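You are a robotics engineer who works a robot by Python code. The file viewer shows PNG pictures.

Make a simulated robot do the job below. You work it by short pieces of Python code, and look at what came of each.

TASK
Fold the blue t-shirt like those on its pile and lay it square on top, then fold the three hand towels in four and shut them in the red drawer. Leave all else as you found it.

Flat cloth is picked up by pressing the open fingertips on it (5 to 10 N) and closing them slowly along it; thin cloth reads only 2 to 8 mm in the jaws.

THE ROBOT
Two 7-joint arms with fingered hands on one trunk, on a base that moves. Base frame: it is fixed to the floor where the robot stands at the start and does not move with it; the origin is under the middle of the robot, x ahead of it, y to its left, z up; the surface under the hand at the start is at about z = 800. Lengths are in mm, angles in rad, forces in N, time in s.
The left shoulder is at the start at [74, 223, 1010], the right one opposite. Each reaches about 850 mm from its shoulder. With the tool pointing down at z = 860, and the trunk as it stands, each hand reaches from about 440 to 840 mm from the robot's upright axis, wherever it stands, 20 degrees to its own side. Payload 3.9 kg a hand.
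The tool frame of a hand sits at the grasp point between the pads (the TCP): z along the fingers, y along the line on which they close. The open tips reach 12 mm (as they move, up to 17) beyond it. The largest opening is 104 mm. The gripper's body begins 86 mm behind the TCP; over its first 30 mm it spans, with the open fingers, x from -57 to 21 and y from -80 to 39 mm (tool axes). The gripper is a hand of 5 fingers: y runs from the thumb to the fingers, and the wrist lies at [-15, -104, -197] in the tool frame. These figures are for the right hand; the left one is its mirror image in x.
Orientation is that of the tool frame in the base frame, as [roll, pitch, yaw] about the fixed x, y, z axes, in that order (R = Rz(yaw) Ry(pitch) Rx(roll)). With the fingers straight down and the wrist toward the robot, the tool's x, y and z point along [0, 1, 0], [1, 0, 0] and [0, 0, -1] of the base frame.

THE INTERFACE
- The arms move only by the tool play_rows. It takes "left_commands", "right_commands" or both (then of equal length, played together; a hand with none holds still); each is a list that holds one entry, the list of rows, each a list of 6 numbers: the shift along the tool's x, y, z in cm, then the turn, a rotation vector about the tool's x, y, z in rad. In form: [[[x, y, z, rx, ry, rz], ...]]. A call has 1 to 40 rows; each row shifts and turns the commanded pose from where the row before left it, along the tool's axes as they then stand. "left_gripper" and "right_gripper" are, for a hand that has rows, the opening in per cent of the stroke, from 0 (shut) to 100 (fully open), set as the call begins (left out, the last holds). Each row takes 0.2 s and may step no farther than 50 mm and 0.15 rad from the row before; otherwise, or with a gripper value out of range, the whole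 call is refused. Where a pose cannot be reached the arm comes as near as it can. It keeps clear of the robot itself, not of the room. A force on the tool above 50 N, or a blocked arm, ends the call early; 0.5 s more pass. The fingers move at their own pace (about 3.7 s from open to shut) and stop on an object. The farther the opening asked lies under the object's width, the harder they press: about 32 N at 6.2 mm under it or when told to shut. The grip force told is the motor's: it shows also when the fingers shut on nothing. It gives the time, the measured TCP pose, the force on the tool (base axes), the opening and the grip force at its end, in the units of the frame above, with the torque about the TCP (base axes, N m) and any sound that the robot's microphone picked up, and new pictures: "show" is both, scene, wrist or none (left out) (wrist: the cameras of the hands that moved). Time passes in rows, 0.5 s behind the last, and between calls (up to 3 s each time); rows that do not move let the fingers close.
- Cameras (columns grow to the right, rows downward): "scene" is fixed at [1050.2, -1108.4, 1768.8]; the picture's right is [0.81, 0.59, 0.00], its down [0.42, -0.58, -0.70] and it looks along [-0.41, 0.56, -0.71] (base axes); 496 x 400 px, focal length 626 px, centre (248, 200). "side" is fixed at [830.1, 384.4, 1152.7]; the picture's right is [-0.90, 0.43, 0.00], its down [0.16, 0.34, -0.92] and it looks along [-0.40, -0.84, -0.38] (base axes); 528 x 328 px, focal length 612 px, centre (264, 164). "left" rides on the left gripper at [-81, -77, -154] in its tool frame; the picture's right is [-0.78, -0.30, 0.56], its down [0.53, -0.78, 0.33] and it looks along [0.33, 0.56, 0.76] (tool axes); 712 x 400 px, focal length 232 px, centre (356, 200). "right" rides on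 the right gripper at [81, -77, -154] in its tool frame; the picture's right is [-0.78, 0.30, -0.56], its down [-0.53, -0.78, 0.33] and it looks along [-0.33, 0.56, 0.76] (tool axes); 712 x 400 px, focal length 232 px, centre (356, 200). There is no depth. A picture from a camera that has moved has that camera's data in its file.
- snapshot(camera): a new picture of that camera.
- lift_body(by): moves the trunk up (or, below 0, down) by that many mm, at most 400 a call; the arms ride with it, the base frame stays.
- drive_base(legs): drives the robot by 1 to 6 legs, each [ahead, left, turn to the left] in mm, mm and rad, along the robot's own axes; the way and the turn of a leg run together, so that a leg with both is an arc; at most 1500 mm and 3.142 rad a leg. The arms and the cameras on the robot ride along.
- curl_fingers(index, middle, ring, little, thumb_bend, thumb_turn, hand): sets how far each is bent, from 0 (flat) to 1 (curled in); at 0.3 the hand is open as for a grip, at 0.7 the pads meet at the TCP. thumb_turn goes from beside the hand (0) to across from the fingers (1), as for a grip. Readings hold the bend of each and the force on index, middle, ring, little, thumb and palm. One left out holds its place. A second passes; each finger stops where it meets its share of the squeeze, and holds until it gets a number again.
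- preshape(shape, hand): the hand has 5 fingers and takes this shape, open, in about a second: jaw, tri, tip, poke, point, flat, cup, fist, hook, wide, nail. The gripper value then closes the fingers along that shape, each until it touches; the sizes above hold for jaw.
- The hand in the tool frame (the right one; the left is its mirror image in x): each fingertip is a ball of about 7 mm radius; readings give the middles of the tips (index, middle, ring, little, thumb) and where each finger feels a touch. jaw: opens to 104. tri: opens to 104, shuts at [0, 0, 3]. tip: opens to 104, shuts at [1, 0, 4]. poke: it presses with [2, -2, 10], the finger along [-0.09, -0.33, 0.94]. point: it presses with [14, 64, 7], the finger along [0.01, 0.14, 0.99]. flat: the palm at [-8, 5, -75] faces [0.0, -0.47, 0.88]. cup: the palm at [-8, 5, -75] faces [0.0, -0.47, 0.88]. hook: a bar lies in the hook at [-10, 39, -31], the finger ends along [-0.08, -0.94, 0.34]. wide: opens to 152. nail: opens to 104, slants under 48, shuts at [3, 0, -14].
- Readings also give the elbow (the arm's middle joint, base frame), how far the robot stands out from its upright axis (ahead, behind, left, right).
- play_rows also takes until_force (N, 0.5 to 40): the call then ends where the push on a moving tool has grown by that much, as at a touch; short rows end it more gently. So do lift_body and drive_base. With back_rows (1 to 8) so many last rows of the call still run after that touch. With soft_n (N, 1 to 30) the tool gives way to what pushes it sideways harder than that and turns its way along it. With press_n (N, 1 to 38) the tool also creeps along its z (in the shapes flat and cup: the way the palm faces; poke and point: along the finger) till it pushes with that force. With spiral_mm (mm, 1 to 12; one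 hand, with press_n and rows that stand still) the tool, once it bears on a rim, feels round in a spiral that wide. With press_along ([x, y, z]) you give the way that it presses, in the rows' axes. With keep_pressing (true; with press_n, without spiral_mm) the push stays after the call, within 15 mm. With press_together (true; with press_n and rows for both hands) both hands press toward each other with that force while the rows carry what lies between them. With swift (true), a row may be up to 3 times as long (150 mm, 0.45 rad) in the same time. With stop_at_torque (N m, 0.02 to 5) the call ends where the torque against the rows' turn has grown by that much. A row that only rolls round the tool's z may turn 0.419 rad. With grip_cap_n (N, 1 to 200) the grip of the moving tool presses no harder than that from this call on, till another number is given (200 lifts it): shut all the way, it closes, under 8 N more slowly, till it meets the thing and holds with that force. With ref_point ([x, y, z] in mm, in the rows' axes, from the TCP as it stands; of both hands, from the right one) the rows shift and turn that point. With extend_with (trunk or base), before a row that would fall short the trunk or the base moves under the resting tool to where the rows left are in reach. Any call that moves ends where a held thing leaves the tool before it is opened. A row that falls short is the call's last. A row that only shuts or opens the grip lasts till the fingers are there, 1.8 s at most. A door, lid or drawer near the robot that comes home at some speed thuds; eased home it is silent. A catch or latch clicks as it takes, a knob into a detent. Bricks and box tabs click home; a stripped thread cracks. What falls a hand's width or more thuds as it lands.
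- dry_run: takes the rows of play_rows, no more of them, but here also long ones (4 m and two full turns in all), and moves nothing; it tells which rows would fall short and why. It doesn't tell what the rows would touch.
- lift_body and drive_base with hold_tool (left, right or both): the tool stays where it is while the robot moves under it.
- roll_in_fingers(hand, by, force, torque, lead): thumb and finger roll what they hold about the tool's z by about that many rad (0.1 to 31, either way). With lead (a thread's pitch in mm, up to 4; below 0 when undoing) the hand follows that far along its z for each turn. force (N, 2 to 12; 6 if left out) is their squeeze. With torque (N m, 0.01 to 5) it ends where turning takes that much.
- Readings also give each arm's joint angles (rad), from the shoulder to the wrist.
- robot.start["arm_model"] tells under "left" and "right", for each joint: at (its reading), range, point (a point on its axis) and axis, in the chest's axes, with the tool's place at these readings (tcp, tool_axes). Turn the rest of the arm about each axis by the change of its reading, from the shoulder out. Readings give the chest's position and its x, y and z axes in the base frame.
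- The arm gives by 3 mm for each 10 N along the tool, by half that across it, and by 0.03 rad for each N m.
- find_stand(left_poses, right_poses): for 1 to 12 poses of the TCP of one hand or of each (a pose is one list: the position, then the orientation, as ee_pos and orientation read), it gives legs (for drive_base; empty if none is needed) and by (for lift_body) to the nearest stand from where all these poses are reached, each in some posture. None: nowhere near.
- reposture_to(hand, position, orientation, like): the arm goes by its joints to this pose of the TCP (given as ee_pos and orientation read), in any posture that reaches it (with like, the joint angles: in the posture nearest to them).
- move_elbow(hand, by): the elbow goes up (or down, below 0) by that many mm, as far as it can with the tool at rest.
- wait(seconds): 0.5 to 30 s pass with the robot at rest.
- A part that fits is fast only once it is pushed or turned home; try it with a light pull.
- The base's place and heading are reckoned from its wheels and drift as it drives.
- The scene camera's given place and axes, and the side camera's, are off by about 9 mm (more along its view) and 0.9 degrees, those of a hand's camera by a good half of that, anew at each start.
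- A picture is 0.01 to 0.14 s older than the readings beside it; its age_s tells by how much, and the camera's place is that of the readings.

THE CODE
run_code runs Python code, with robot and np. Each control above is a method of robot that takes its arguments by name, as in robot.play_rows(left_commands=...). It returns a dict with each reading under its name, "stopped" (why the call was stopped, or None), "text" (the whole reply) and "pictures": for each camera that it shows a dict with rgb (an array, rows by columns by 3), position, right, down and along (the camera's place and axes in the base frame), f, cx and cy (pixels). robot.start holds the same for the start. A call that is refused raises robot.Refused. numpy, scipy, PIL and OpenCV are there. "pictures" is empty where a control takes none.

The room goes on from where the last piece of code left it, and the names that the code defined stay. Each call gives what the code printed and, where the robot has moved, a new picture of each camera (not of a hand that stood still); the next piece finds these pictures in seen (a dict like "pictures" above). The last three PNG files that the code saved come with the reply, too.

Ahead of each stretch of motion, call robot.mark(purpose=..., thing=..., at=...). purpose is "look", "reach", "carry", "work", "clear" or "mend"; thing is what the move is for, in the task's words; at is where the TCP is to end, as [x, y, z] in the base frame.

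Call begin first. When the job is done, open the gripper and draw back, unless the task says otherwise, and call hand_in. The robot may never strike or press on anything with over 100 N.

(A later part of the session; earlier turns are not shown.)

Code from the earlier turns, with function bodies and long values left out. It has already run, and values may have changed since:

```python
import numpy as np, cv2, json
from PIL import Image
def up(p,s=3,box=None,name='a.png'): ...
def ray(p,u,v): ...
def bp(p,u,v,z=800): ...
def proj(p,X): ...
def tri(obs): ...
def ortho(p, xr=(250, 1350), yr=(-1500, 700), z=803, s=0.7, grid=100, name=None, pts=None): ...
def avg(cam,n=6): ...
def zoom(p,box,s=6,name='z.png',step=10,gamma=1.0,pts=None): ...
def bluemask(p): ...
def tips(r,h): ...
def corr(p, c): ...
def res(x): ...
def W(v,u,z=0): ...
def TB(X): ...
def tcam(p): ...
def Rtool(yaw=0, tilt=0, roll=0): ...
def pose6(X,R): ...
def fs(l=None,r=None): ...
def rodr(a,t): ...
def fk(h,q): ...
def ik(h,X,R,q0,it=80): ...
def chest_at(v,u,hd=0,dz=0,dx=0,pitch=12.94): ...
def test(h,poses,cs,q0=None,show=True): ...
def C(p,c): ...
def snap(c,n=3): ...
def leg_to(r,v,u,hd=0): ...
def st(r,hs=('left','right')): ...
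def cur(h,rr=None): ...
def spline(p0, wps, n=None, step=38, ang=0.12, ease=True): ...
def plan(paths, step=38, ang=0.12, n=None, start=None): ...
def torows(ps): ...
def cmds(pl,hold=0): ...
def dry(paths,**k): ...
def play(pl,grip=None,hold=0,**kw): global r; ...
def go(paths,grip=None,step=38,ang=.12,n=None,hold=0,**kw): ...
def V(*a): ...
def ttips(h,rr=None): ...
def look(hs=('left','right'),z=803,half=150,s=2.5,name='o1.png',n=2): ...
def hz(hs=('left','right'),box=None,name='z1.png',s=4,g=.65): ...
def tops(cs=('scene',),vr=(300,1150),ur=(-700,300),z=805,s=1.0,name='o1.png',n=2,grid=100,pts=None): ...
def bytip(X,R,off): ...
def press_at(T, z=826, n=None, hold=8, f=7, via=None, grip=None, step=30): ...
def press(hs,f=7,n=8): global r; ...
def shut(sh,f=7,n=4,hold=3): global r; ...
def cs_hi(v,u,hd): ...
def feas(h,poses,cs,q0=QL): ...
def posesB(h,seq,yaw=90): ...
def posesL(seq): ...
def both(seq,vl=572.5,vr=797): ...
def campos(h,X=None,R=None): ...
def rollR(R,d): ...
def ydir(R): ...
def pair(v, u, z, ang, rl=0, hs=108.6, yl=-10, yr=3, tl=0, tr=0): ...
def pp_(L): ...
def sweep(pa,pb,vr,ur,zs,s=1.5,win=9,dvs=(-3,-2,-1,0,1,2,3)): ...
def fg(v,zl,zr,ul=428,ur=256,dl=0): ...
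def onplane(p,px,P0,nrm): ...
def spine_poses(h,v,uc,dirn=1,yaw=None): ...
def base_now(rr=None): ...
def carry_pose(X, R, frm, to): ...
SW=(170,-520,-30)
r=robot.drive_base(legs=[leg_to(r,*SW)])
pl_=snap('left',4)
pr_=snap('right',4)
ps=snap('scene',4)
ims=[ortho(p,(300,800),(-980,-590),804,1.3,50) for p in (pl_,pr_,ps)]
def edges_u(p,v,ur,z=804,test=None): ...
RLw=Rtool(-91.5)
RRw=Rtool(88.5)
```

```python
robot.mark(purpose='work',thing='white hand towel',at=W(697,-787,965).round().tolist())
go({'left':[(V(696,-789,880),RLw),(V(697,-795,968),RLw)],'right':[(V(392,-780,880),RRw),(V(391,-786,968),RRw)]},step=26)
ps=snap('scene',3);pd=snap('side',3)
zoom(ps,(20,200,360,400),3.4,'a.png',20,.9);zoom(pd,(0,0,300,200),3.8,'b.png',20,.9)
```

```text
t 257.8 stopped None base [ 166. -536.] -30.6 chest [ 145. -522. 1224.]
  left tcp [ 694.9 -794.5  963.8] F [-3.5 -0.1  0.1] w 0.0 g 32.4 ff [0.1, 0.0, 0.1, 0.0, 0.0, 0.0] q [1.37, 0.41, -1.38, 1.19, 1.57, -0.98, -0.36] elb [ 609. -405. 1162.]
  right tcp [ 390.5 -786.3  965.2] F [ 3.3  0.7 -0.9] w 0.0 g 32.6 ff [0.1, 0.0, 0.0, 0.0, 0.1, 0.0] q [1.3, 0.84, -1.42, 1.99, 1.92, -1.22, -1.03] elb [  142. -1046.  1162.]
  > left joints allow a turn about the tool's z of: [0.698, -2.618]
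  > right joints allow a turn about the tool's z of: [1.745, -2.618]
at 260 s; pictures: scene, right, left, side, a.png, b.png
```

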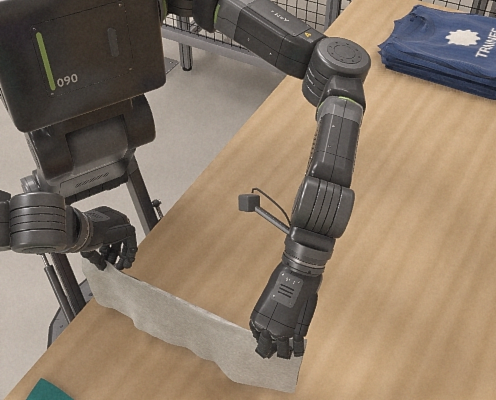

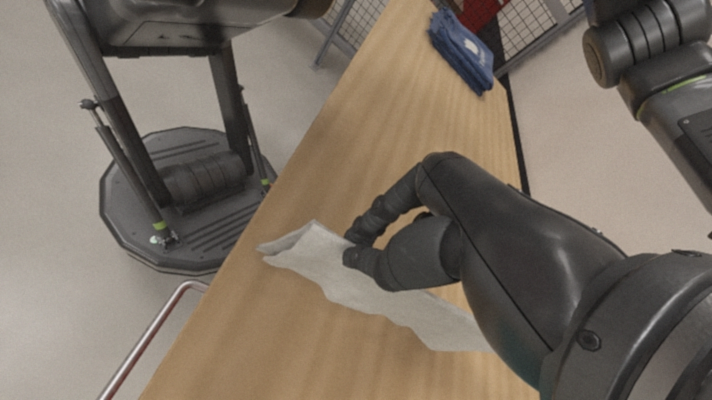

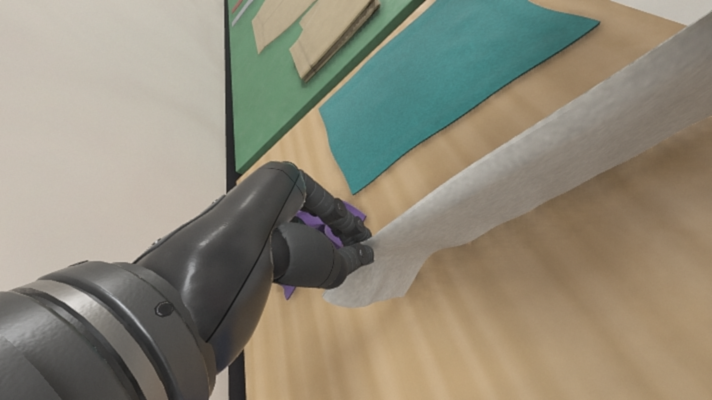

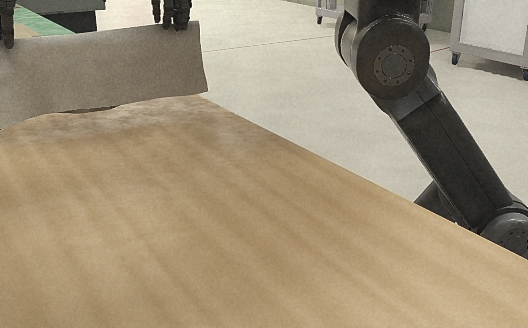

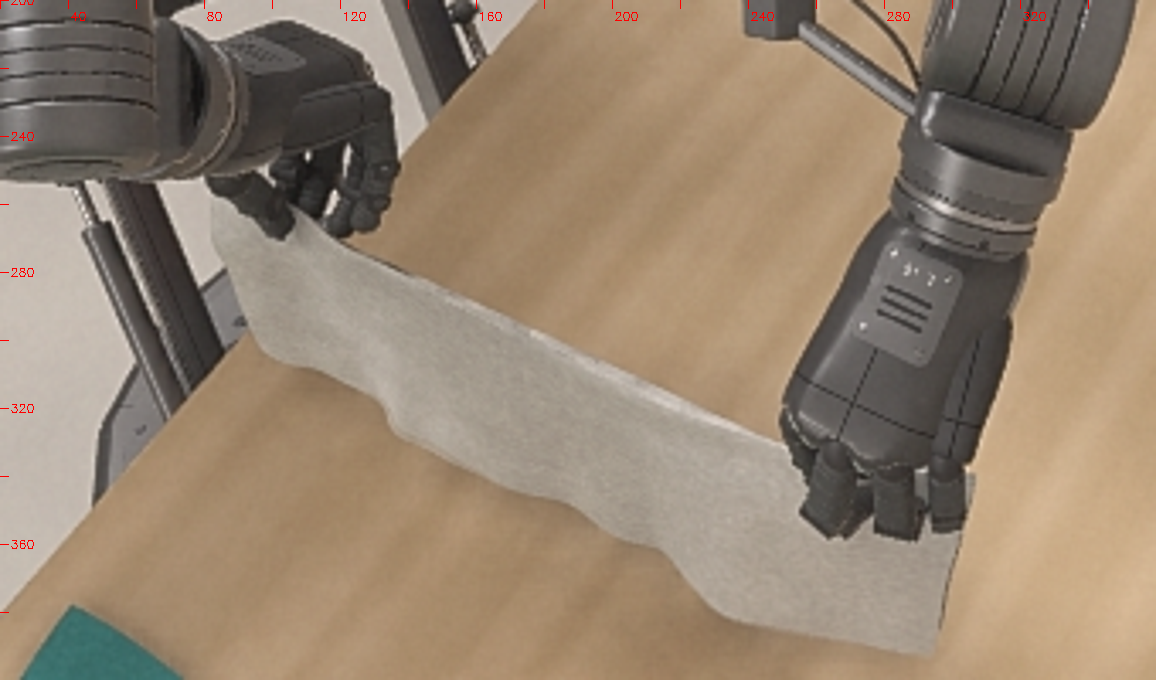

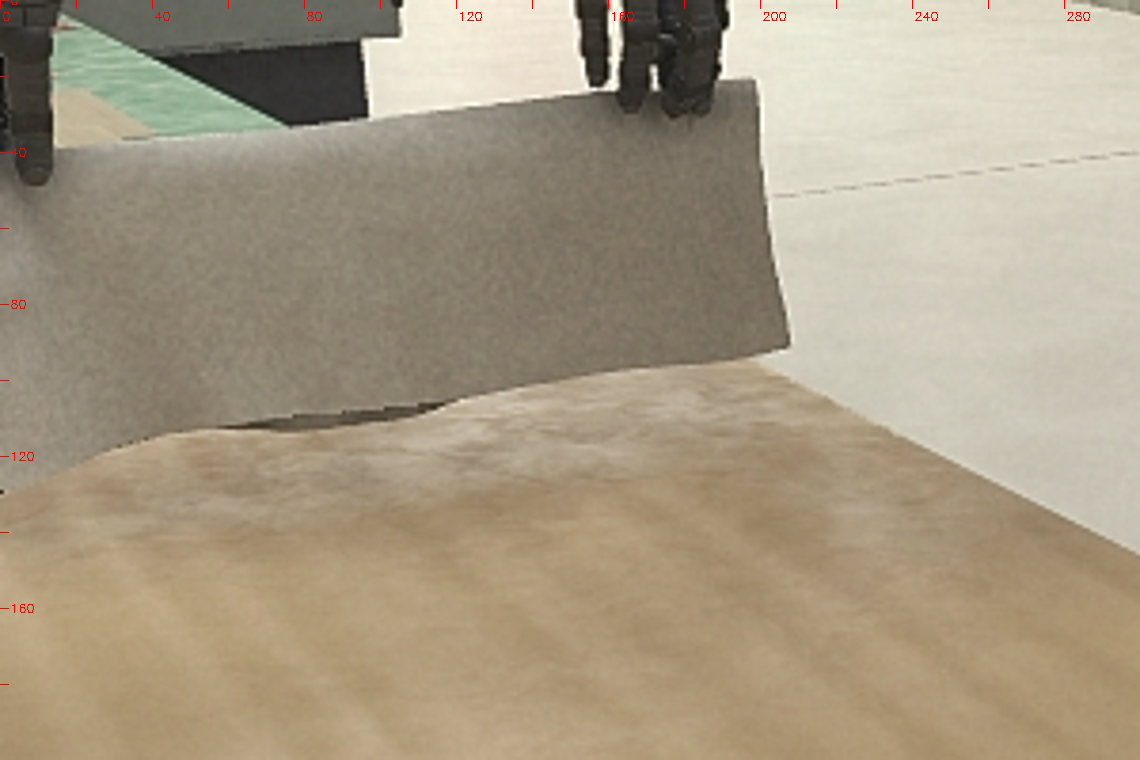

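```python
def laypath(h,v,u0,yaw,dirn=1,L=185,z1=821,rmax=35,z0=935):
    s=np.sign(np.sin(np.radians(yaw)))*dirn
    pts=[(.22,z0,.22),(.54,z0-(z0-z1)*.48,.57),(.86,z1+14,.9),(1,z1,1)]
    return [(V(v,u0+dirn*L*a,z),Rtool(yaw,0,s*rmax*k)) for a,z,k in pts]
P={'left':laypath('left',694,-792,-90.5),'right':laypath('right',392,-788,89.5)}
q=dry(P,step=24)
if 'every row' in q['text']:
    robot.mark(purpose='work',thing='white hand towel',at=W(*P['left'][-1][0]).round().tolist())
    go(P,step=24)
    ps=snap('scene',3);pd=snap('side',3)
    zoom(ps,(60,160,400,400),3.4,'a.png',20,.9);zoom(pd,(0,20,330,220),3.5,'b.png',20,.9)
    print(ttips('left').round(),ttips('right').round())
```

```text
12 rows: every row is in reach
left fingertips at the last pose, as now bent (base frame): [[761.0, -524.0, 820.0], [775.0, -521.0, 820.0], [795.0, -512.0, 819.0], [809.0, -505.0, 831.0], [765.0, -510.0, 812.0]]
right fingertips at the last pose, as now bent (base frame): [[458.0, -550.0, 814.0], [470.0, -547.0, 813.0], [491.0, -546.0, 819.0], [506.0, -536.0, 829.0], [465.0, -560.0, 823.0]]
t 262.6 stopped None base [ 166. -536.] -30.6 chest [ 145. -519. 1224.]
  left tcp [ 696.6 -604.9  820.7] F [-1.7 -1.6  0.4] w 0.0 g 31.7 ff [0.0, 0.1, 0.0, 0.1, 0.1, 0.1] q [0.44, 0.82, -0.74, 1.33, 2.35, -0.72, -1.65] elb [ 504. -208. 1018.]
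  right tcp [ 393.4 -602.1  821.1] F [ 1.7  0.3 -0.5] w 0.0 g 32.1 ff [0.0, 0.0, 0.0, 0.0, 0.0, 0.0] q [1.21, -0.02, -1.86, 1.82, 1.14, -1.38, -0.17] elb [ 338. -865. 1101.]
  > left joints allow a turn about the tool's z of: [2.094, -1.222]
  > right joints allow a turn about the tool's z of: [1.396, -1.222]
[[ 689. -613.  821.]
 [ 703. -612.  820.]
 [ 725. -604.  820.]
 [ 740. -599.  832.]
 [ 694. -599.  813.]] [[ 386. -601.  815.]
 [ 399. -601.  815.]
 [ 421. -603.  820.]
 [ 437. -594.  830.]
 [ 393. -613.  824.]]
at 263 s; pictures: scene, right, left, side, a.png, b.png
```

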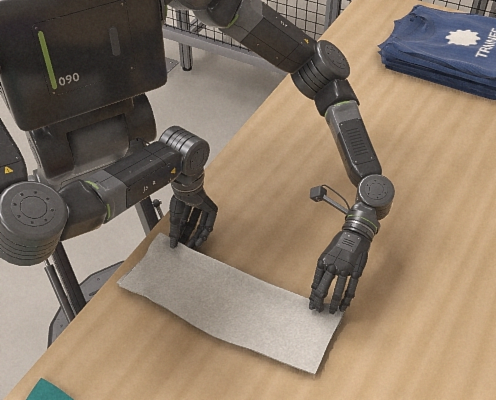

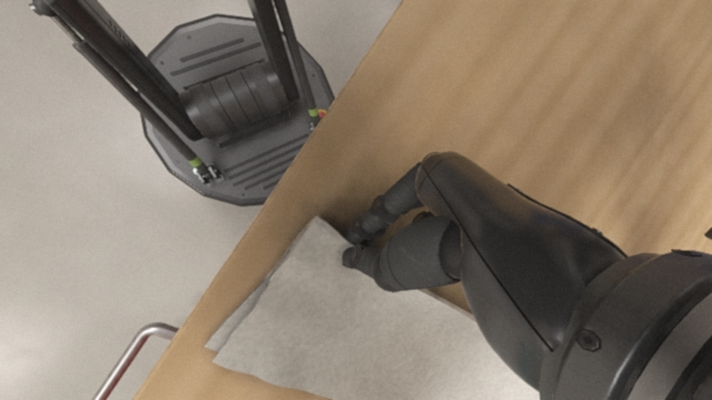

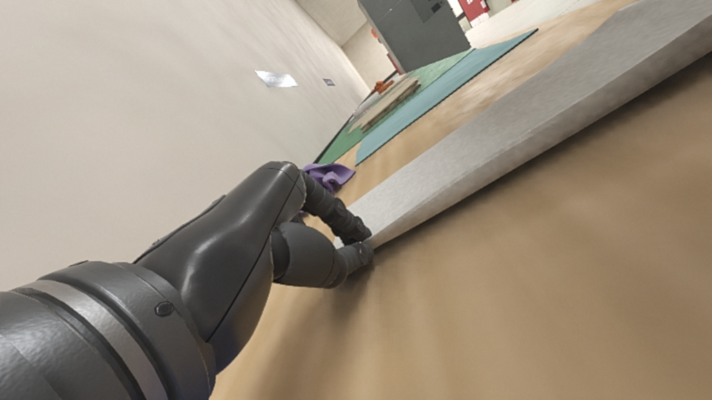

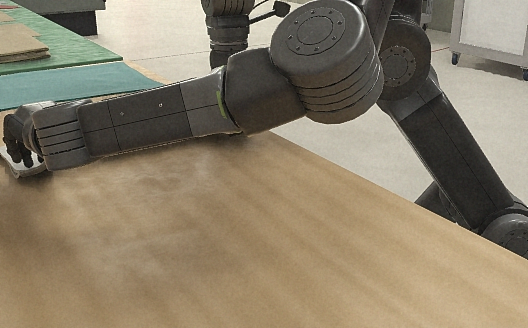

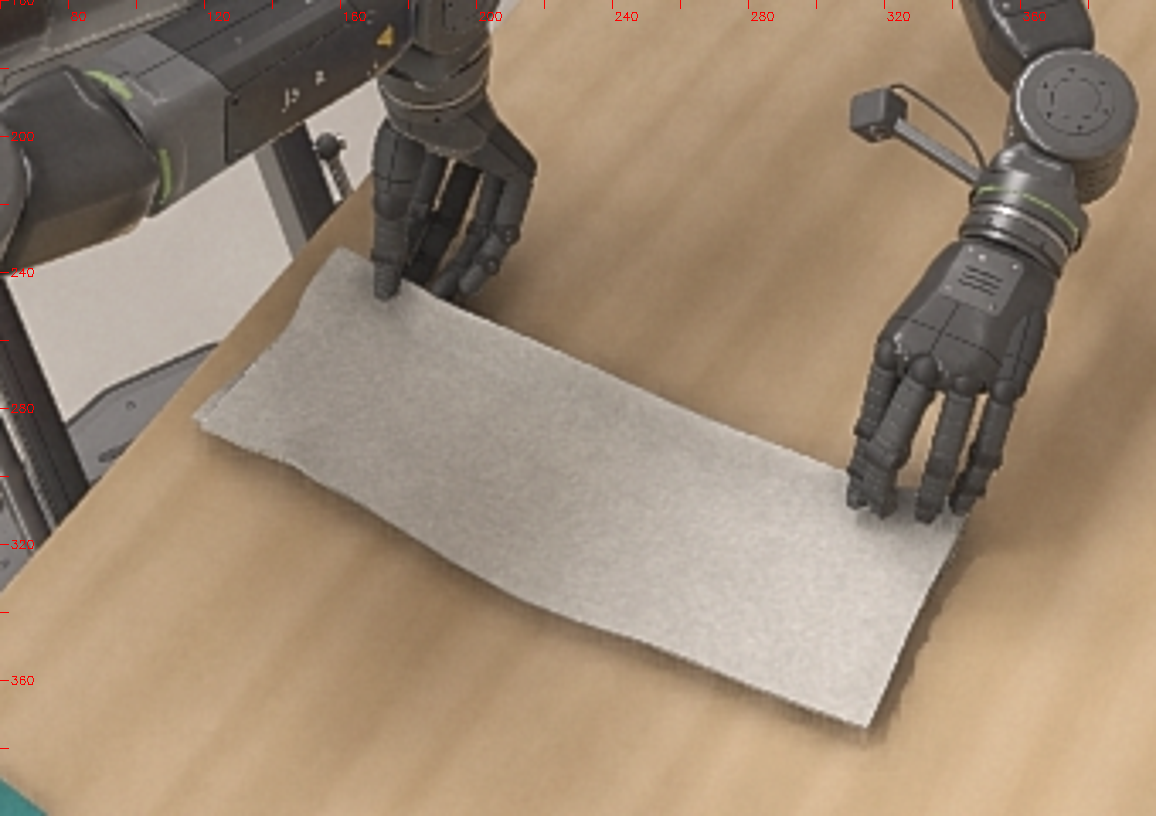

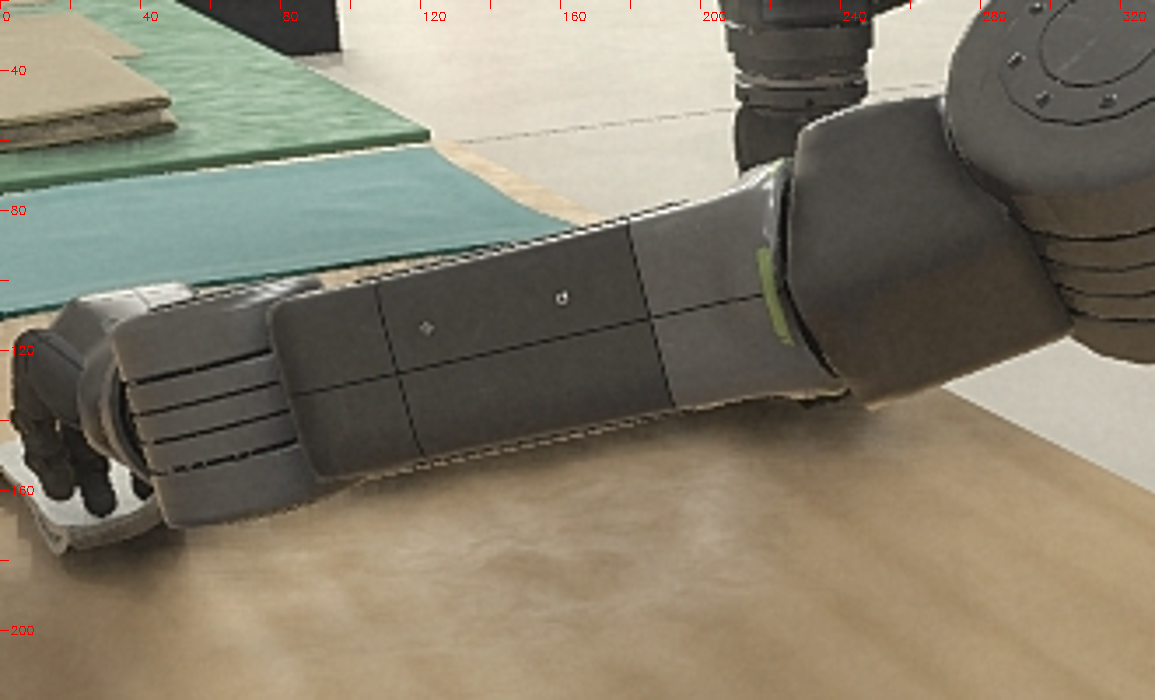

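```python
def release(hs,dirv,g=36,n=5,up=8):
    go({h:[(cur(h)[0]+dirv*5+V(0,0,up),cur(h)[1])] for h in hs},grip=g,n=n)
robot.mark(purpose='clear',thing='white hand towel',at=W(695,-787,950).round().tolist())
release(['left','right'],V(0,1,0))
XL,RL_=cur('left');XR,RR_=cur('right')
go({'left':[(XL+V(0,14,32),RL_),(V(696,-650,915),Rtool(-90,0,-18)),(V(698,-787,950),Rtool(-91))],'right':[(XR+V(0,14,32),RR_),(V(395,-650,915),Rtool(90,0,18)),(V(397,-778,950),Rtool(89))]},step=40)
ps=snap('scene',3)
zoom(ps,(60,160,400,400),3.4,'a.png',20,.9)
robot.mark(purpose='reach',thing='teal hand towel',at=W(698,-1102,950).round().tolist())
r=robot.drive_base(legs=[leg_to(r,168,-846,-30.6)]);st(r)
pl_=snap('left',4);pr_=snap('right',4);ps=snap('scene',4);pd=snap('side',4)
Image.fromarray(np.vstack([zoom(pl_,(0,0,712,400),1.6,None,50,.8),zoom(pr_,(0,0,712,400),1.6,None,50,.8)])).save('b.png')
ims=[ortho(p,(280,800),(-1300,-900),804,1.4,50) for p in (pl_,pr_)]
Image.fromarray(np.hstack(ims)).save('c.png')
```

```text
t 264.6 stopped None base [ 166. -536.] -30.6 chest [ 145. -519. 1223.]
  left tcp [ 696.5 -602.4  828.1] F [ 0.8 -0.6 -0.4] w 38.4 g 0.1 ff [0.1, 0.1, 0.1, 0.1, 0.1, 0.1] q [0.44, 0.84, -0.73, 1.36, 2.35, -0.71, -1.63] elb [ 505. -203. 1022.]
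  right tcp [ 392.3 -598.4  827.6] F [-0.5  0.8 -0.2] w 38.4 g 0.0 ff [0.2, 0.0, 0.0, 0.1, 0.0, 0.0] q [1.18, -0.02, -1.81, 1.83, 1.12, -1.43, -0.18] elb [ 334. -864. 1090.]
  > left joints allow a turn about the tool's z of: [2.094, -1.222]
  > right joints allow a turn about the tool's z of: [1.396, -1.222]
t 267.3 stopped None base [ 166. -536.] -30.6 chest [ 145. -522. 1223.]
  left tcp [ 696.4 -788.6  949.7] F [-0.1  0.2  0.3] w 38.4 g 0.0 ff [0.0, 0.0, 0.0, 0.0, 0.1, 0.0] q [1.32, 0.42, -1.34, 1.2, 1.52, -0.98, -0.38] elb [ 607. -399. 1148.]
  right tcp [ 395.8 -779.1  949.7] F [-0.4  0.6 -0.3] w 38.4 g 0.1 ff [0.0, 0.1, 0.1, 0.0, 0.0, 0.1] q [1.04, 0.76, -1.15, 1.97, 1.76, -1.38, -0.99] elb [  144. -1027.  1102.]
  > left joints allow a turn about the tool's z of: [0.698, -2.618]
  > right joints allow a turn about the tool's z of: [3.142, -2.618]
t 270.1 stopped None base [ 164. -852.] -30.8 chest [ 144. -840. 1223.]
  left tcp [  695.1 -1107.5   949.9] F [-0.7 -0.1  0.1] w 38.4 g 0.0 ff [0.1, 0.0, 0.0, 0.0, 0.0, 0.1] q [1.32, 0.42, -1.34, 1.2, 1.52, -0.98, -0.38] elb [ 607. -719. 1148.]
  right tcp [  394.5 -1096.5   950.1] F [-0.1  0.6 -0.3] w 38.4 g 0.0 ff [0.1, 0.0, 0.1, 0.0, 0.0, 0.0] q [1.05, 0.76, -1.15, 1.98, 1.76, -1.38, -0.99] elb [  143. -1344.  1102.]
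at 270 s; pictures: scene, right, left, side, a.png, b.png, c.png
```

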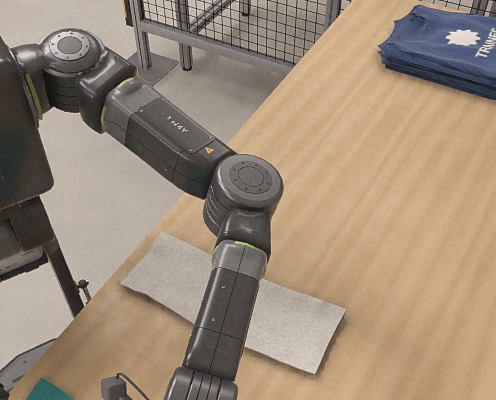

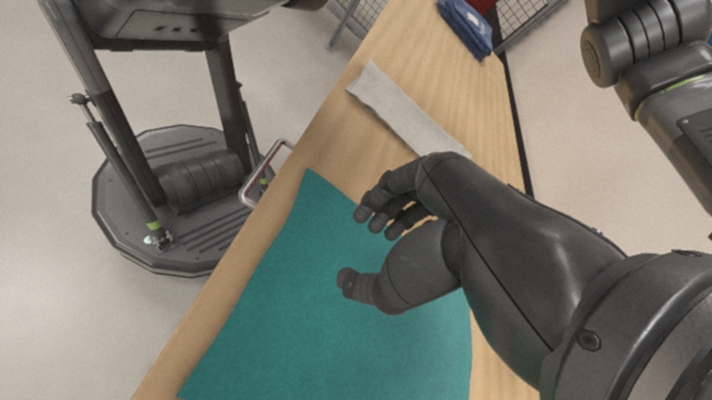

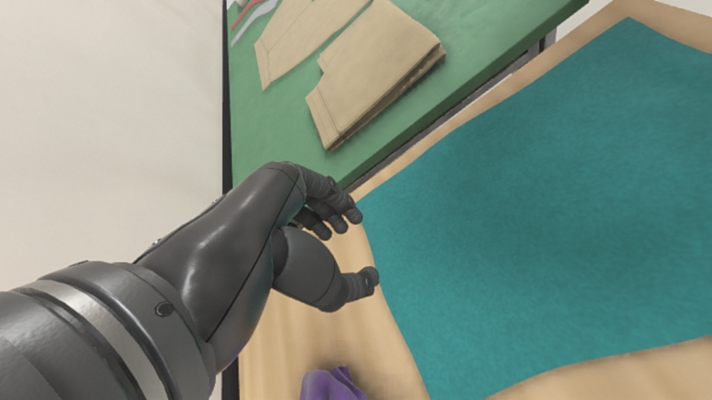

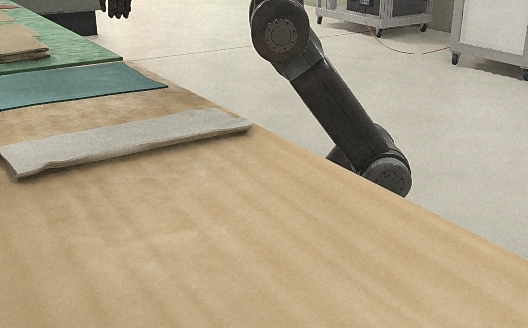

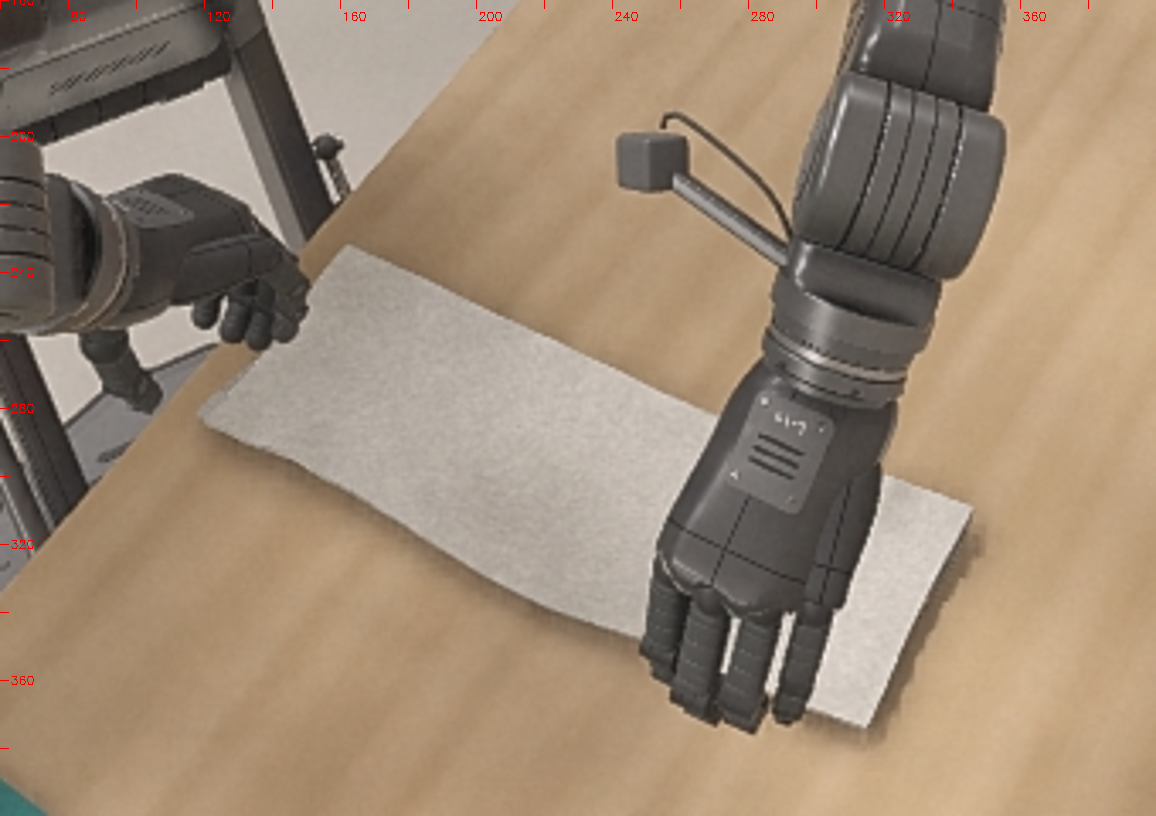

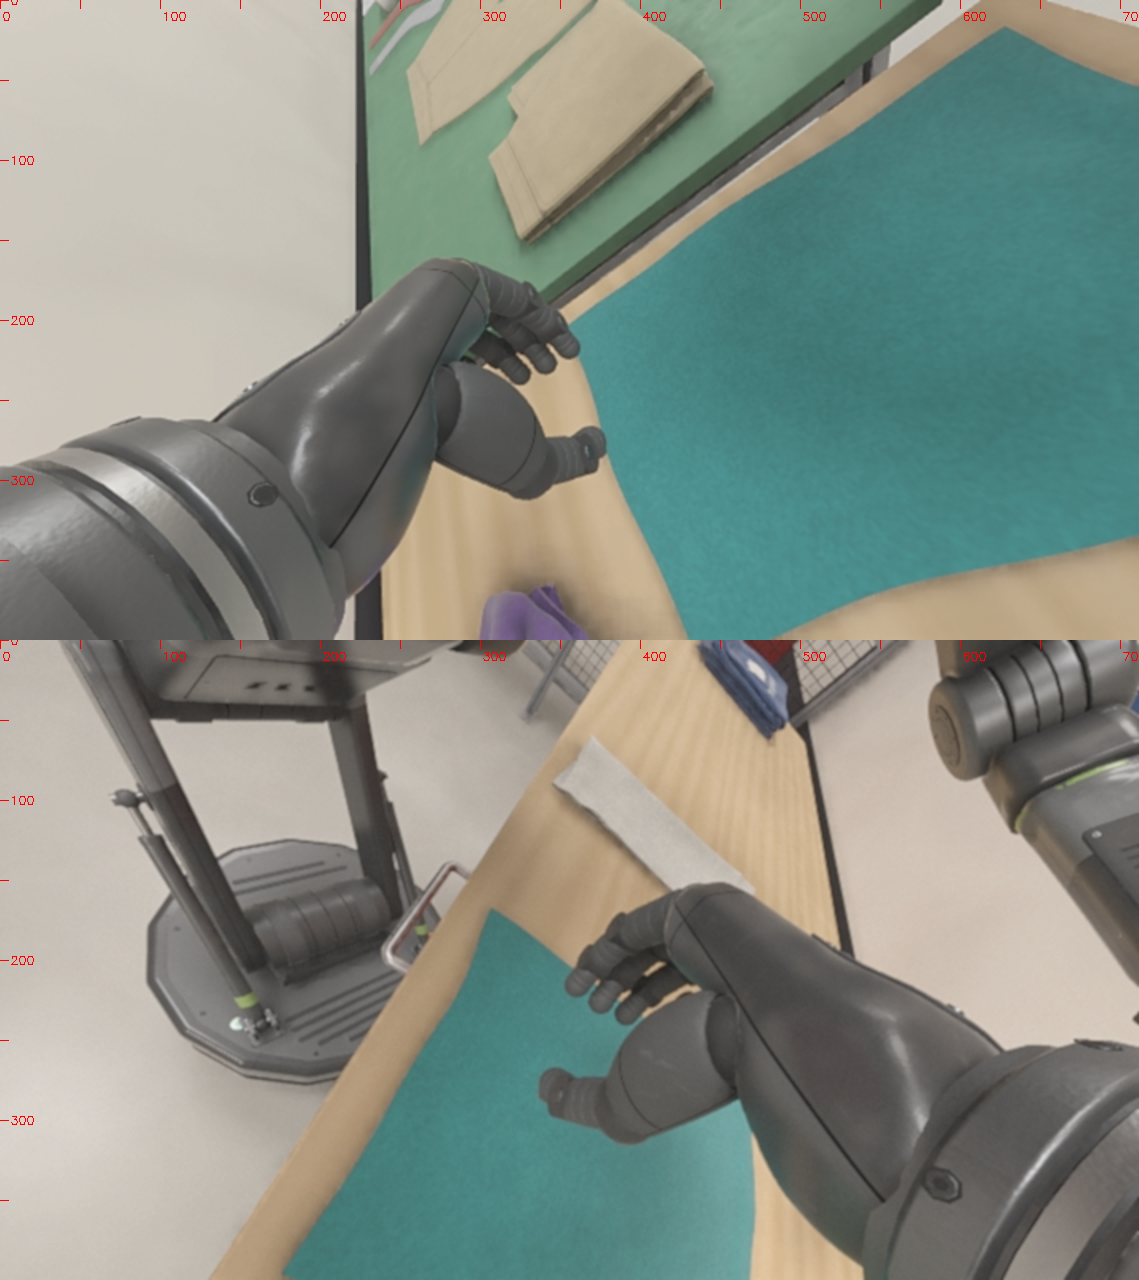

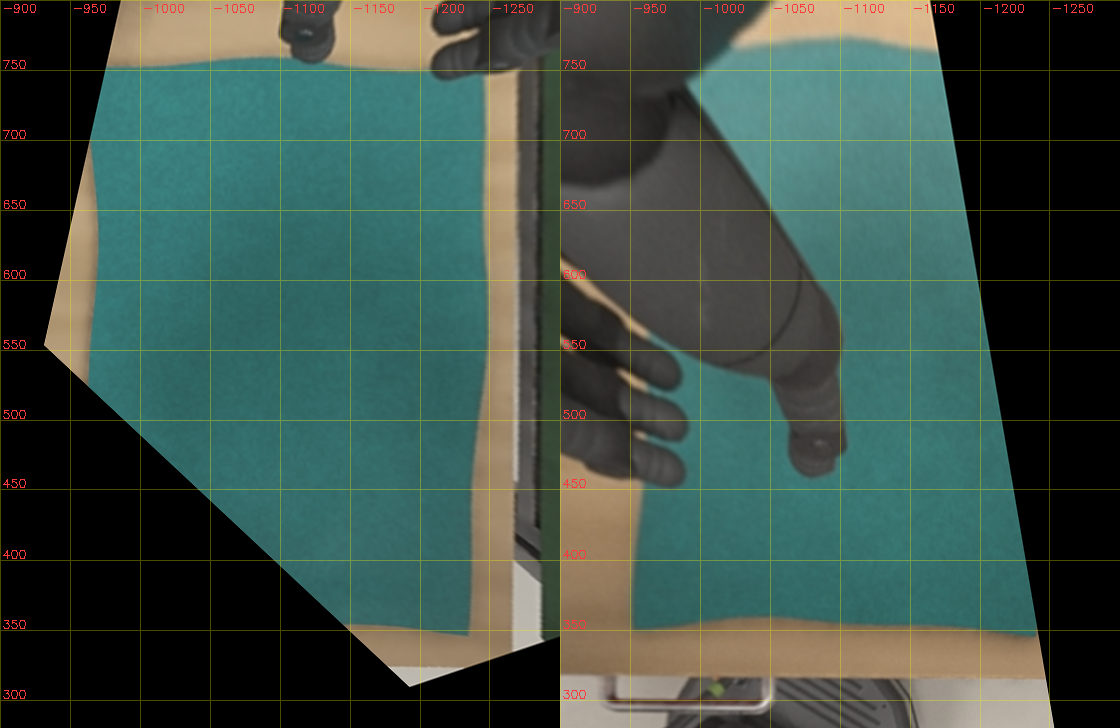

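```python
KEEP={'r_teal':pr_,'l_teal':pl_}
robot.mark(purpose='reach',thing='teal hand towel',at=W(698,-1105,813).round().tolist())
press_at({'left':(698,-1105,RLw),'right':(397,-1097,RRw)},z=818,step=32)
press(['left','right'],7,5)
KEEP['r_teal2']=snap('right',3)
robot.mark(purpose='work',thing='teal hand towel',at=W(688,-1120,965).round().tolist())
shut({'left':0,'right':0},7,n=4,hold=4)
go({'left':[(V(695,-1108,880),RLw),(V(686,-1122,965),RLw)],'right':[(V(394,-1100,880),RRw),(V(384,-1115,965),RRw)]},step=26)
pd=snap('side',3)
zoom(pd,(0,0,300,200),3.8,'b.png',20,.9)
```

```text
t 272.1 stopped None base [ 164. -852.] -30.8 chest [ 144. -839. 1223.]
  left tcp [  699.3 -1103.4   817.7] F [ 0.1 -0.  -0.1] w 38.4 g 0.1 ff [0.0, 0.0, 0.0, 0.0, 0.0, 0.1] q [1.12, 0.33, -1.35, 0.96, 1.53, -0.8, -0.61] elb [ 581. -736. 1085.]
  right tcp [  397.3 -1097.    818. ] F [-0.   0.5 -0.1] w 38.4 g 0.0 ff [0.1, 0.0, 0.1, 0.1, 0.1, 0.0] q [0.84, 0.7, -1.25, 1.77, 1.59, -1.22, -1.22] elb [  132. -1320.  1049.]
  > left joints allow a turn about the tool's z of: [0.524, -2.269]
  > right joints allow a turn about the tool's z of: [2.967, -2.618]
t 273.5 stopped None base [ 164. -852.] -30.8 chest [ 143. -839. 1223.]
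  left tcp [  699.7 -1103.6   813.3] F [-0.1  0.2  6.9] w 38.2 g 0.0 ff [0.0, 0.1, 0.0, 0.0, 0.0, 0.0] q [1.11, 0.32, -1.35, 0.94, 1.54, -0.79, -0.63] elb [ 579. -737. 1082.]
  right tcp [  397.  -1096.3   814.3] F [-1.4 -0.3  7.5] w 36.6 g 0.0 ff [0.0, 0.0, 0.0, 0.0, 0.1, 0.0] q [0.83, 0.7, -1.25, 1.76, 1.59, -1.22, -1.23] elb [  132. -1319.  1048.]
  > left joints allow a turn about the tool's z of: [0.524, -2.269]
  > right joints allow a turn about the tool's z of: [3.142, -2.618]
t 277.1 stopped None base [ 164. -852.] -30.8 chest [ 143. -839. 1223.]
  left tcp [  699.6 -1103.9   813.8] F [ 0.1 -0.2  6.4] w 0.0 g 31.6 ff [0.0, 0.0, 0.0, 0.0, 0.0, 0.1] q [1.11, 0.32, -1.35, 0.94, 1.54, -0.8, -0.63] elb [ 579. -738. 1082.]
  right tcp [  397.6 -1096.2   814.8] F [0.2 1.  6.3] w 0.0 g 32.2 ff [0.0, 0.1, 0.1, 0.0, 0.0, 0.1] q [0.83, 0.7, -1.25, 1.76, 1.59, -1.22, -1.23] elb [  132. -1319.  1047.]
  > left joints allow a turn about the tool's z of: [0.524, -2.269]
  > right joints allow a turn about the tool's z of: [3.142, -2.618]
t 279.5 stopped None base [ 164. -852.] -30.8 chest [ 144. -840. 1222.]
  left tcp [  686.4 -1122.    960.2] F [-1.  -0.5  0.1] w 0.0 g 32.1 ff [0.0, 0.0, 0.0, 0.0, 0.0, 0.0] q [1.33, 0.39, -1.32, 1.19, 1.51, -1.0, -0.35] elb [ 605. -730. 1150.]
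  right tcp [  384.1 -1114.9   961.3] F [ 0.8  0.5 -0.6] w 0.0 g 31.9 ff [0.0, 0.1, 0.0, 0.0, 0.0, 0.0] q [1.03, 0.8, -1.09, 1.99, 1.8, -1.43, -1.0] elb [  129. -1350.  1105.]
  > left joints allow a turn about the tool's z of: [0.698, -2.618]
  > right joints allow a turn about the tool's z of: [1.571, -2.618]
at 282 s; pictures: scene, right, left, side, b.png
```

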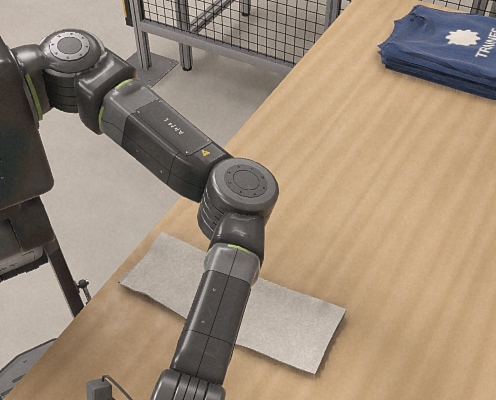

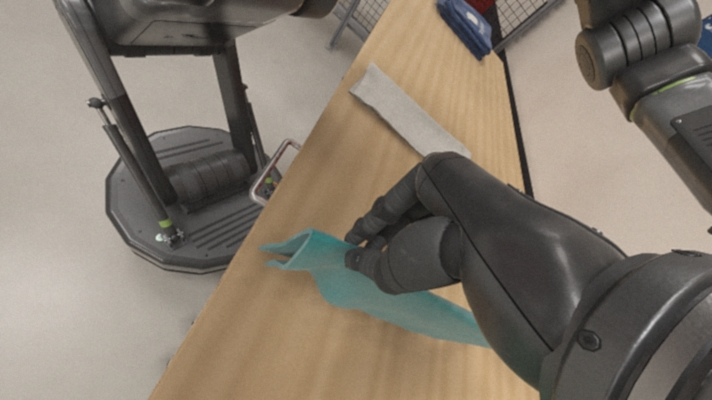

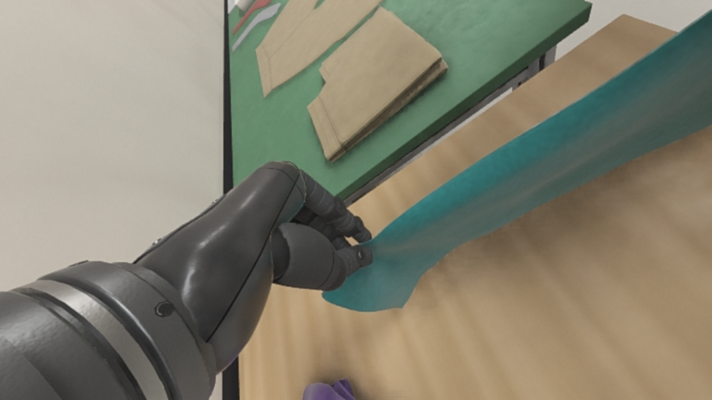

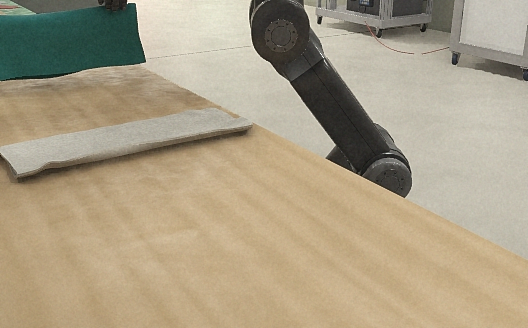

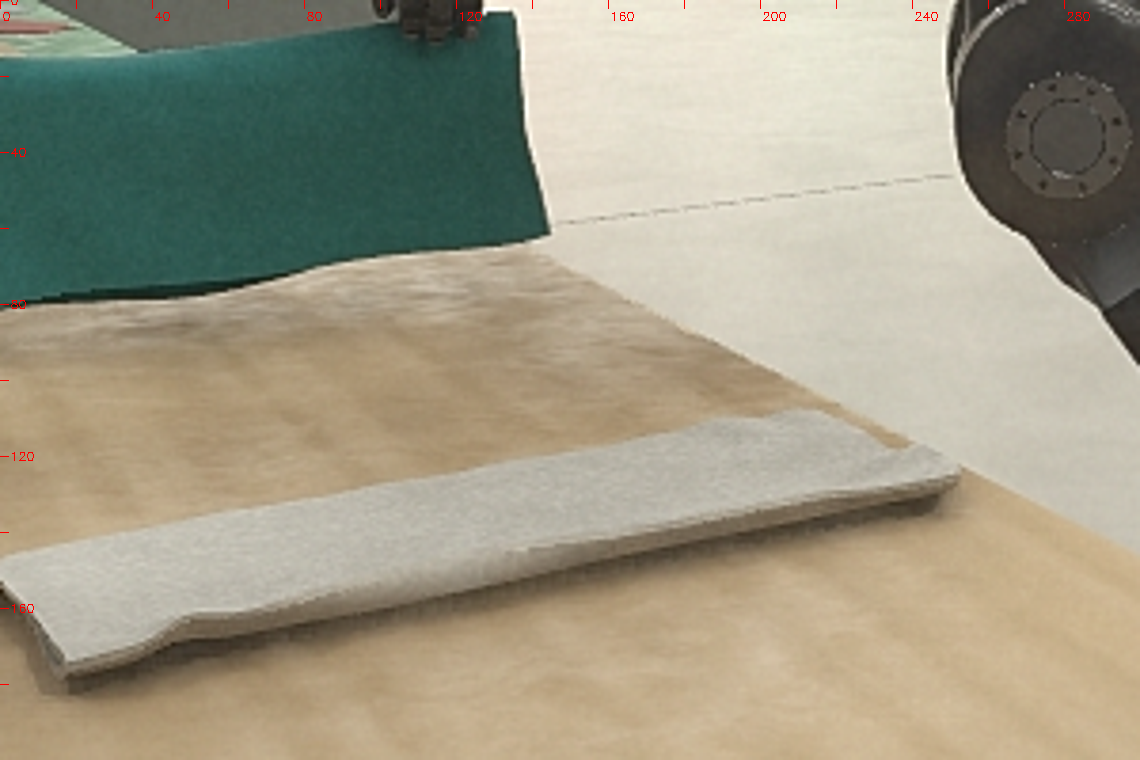

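```python
P={'left':laypath('left',689,-1120,-90.5),'right':laypath('right',386,-1116,89.5)}
q=dry(P,step=24)
if 'every row' in q['text']:
    robot.mark(purpose='work',thing='teal hand towel',at=W(*P['left'][-1][0]).round().tolist())
    go(P,step=24)
    robot.mark(purpose='clear',thing='teal hand towel',at=W(690,-915,860).round().tolist())
    release(['left','right'],V(0,1,0))
    pl_=snap('left',4);pr_=snap('right',4);KEEP['l_p1']=pl_;KEEP['r_p1']=pr_
    zoom(pl_,(0,0,712,400),1.8,'a.png',50,.8)
```

```text
11 rows: every row is in reach
left fingertips at the last pose, as now bent (base frame): [[795.0, -848.0, 820.0], [815.0, -842.0, 820.0], [829.0, -837.0, 821.0], [843.0, -830.0, 832.0], [800.0, -834.0, 813.0]]
right fingertips at the last pose, as now bent (base frame): [[494.0, -875.0, 817.0], [513.0, -872.0, 816.0], [527.0, -872.0, 822.0], [541.0, -862.0, 831.0], [502.0, -885.0, 825.0]]
t 284.2 stopped None base [ 164. -852.] -30.8 chest [ 144. -836. 1223.]
  left tcp [ 690.4 -932.7  822.2] F [-1.2 -1.2  1.3] w 0.0 g 31.7 ff [0.1, 0.0, 0.0, 0.0, 0.1, 0.1] q [0.42, 0.79, -0.69, 1.36, 2.26, -0.71, -1.58] elb [ 500. -530. 1010.]
  right tcp [ 386.3 -928.7  821.4] F [ 1.6  1.1 -0.5] w 0.0 g 31.7 ff [0.0, 0.1, 0.0, 0.1, 0.0, 0.1] q [0.98, 0.05, -1.66, 1.86, 0.97, -1.6, -0.29] elb [  296. -1186.  1036.]
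  > left joints allow a turn about the tool's z of: [2.094, -1.222]
  > right joints allow a turn about the tool's z of: [1.222, -1.396]
t 286.2 stopped None base [ 164. -852.] -30.8 chest [ 144. -837. 1224.]
  left tcp [ 689.9 -929.4  829.1] F [ 0.7 -0.7  0. ] w 38.4 g 0.1 ff [0.0, 0.1, 0.0, 0.0, 0.1, 0.0] q [0.43, 0.82, -0.71, 1.39, 2.28, -0.7, -1.58] elb [ 502. -523. 1017.]
  right tcp [ 386.2 -925.6  829.4] F [ 0.   0.8 -0.2] w 38.6 g 0.1 ff [0.1, 0.0, 0.0, 0.1, 0.0, 0.0] q [0.99, 0.04, -1.65, 1.87, 0.98, -1.62, -0.28] elb [  299. -1184.  1039.]
  > left joints allow a turn about the tool's z of: [2.269, -1.222]
  > right joints allow a turn about the tool's z of: [1.222, -1.396]
at 286 s; pictures: scene, right, left, side, a.png
```

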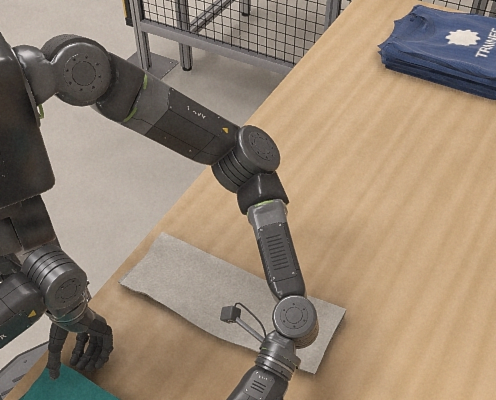

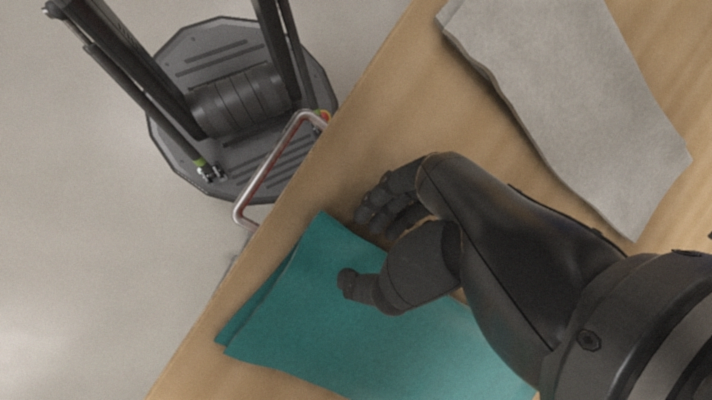

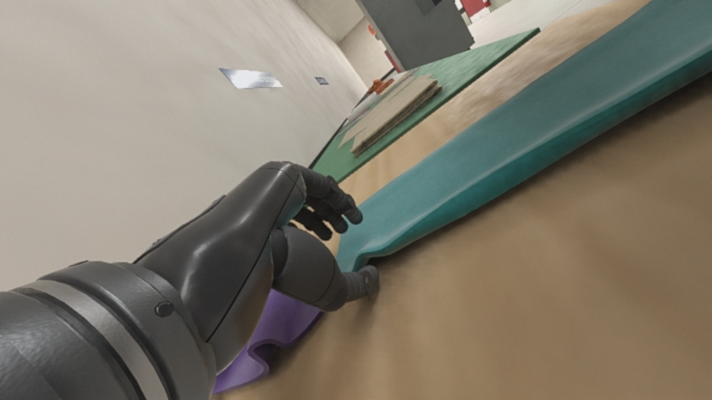

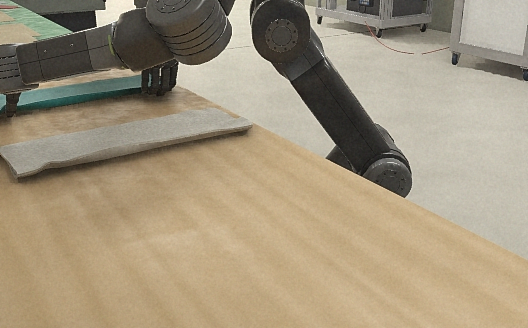

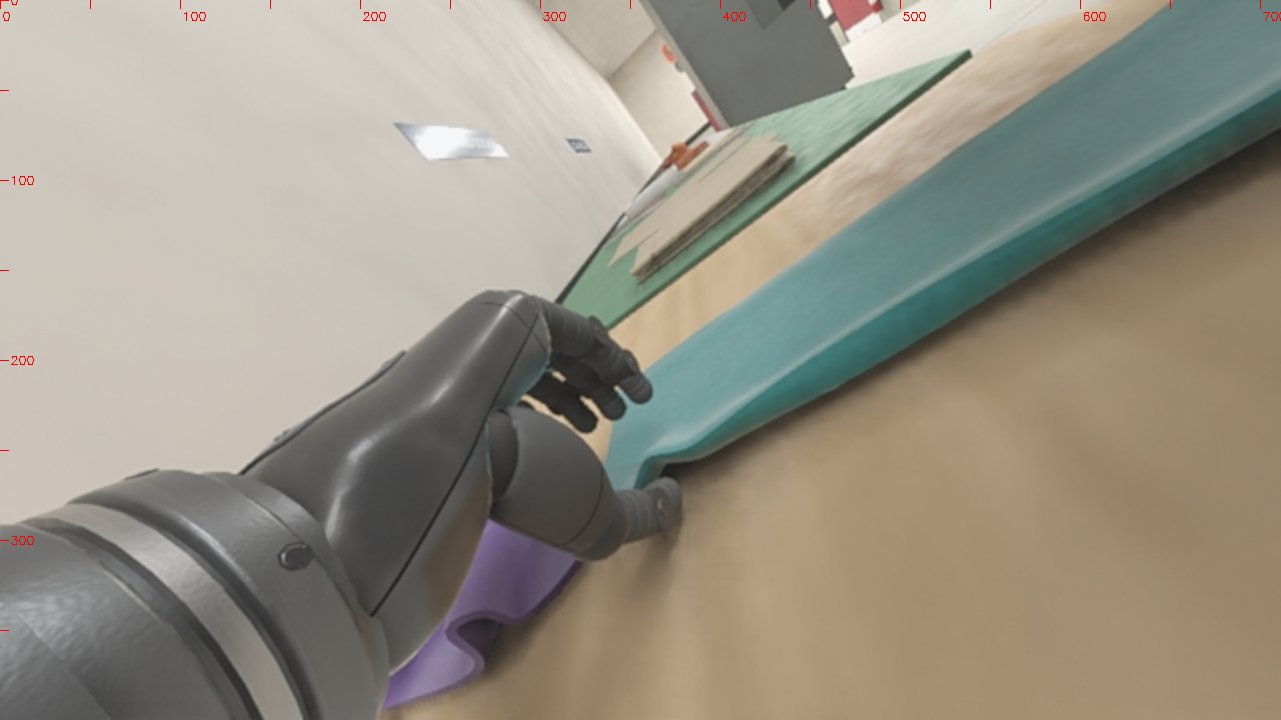

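```python
XL,RL_=cur('left');XR,RR_=cur('right')
P={'left':[(XL+V(0,16,32),RL_),(V(685,-860,930),Rtool(-65,0,-18)),(V(700,-790,985),Rtool(-25,0,0))],'right':[(XR+V(0,16,32),RR_),(V(470,-990,935),Rtool(60,0,15)),(V(665,-1120,985),Rtool(0,0,0))]}
q=dry(P,step=42,ang=.13)
if 'every row' in q['text']:
    robot.mark(purpose='reach',thing='purple hand towel',at=W(665,-1120,985).round().tolist())
    go(P,step=42,ang=.13)
    pl_=snap('left',6);pr_=snap('right',6);KEEP['l_p2']=pl_;KEEP['r_p2']=pr_
    ims=[ortho(p,(700,1080),(-1150,-780),815,1.8,50) for p in (pl_,pr_)]
    Image.fromarray((255*(np.hstack(ims)/255.)**.7).astype('uint8')).save('c.png')
```

```text
16 rows: every row is in reach
left fingertips at the last pose, as now bent (base frame): [[817.0, -709.0, 981.0], [822.0, -693.0, 981.0], [827.0, -677.0, 984.0], [834.0, -663.0, 997.0], [768.0, -687.0, 982.0]]
right fingertips at the last pose, as now bent (base frame): [[825.0, -1018.0, 980.0], [827.0, -1035.0, 981.0], [829.0, -1051.0, 984.0], [833.0, -1066.0, 996.0], [773.0, -1031.0, 981.0]]
t 289.9 stopped None base [ 164. -852.] -30.8 chest [ 145. -837. 1224.]
  left tcp [ 700.7 -790.   985. ] F [-0.3 -0.2  0.4] w 38.4 g 0.0 ff [0.0, 0.0, 0.0, 0.1, 0.0, 0.0] q [0.85, 1.3, -0.89, 2.17, 0.88, -1.26, 0.97] elb [ 524. -443. 1164.]
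  right tcp [  665.4 -1119.8   984.5] F [-0.4  0.9  0. ] w 38.6 g 0.1 ff [0.1, 0.0, 0.0, 0.0, 0.1, 0.0] q [1.13, 0.21, -1.0, 1.41, 0.76, -1.32, 0.43] elb [  291. -1245.  1092.]
  > left joints allow a turn about the tool's z of: [3.665, -2.094]
  > right joints allow a turn about the tool's z of: [1.92, -1.396]
at 290 s; pictures: scene, right, left, side, c.png
```

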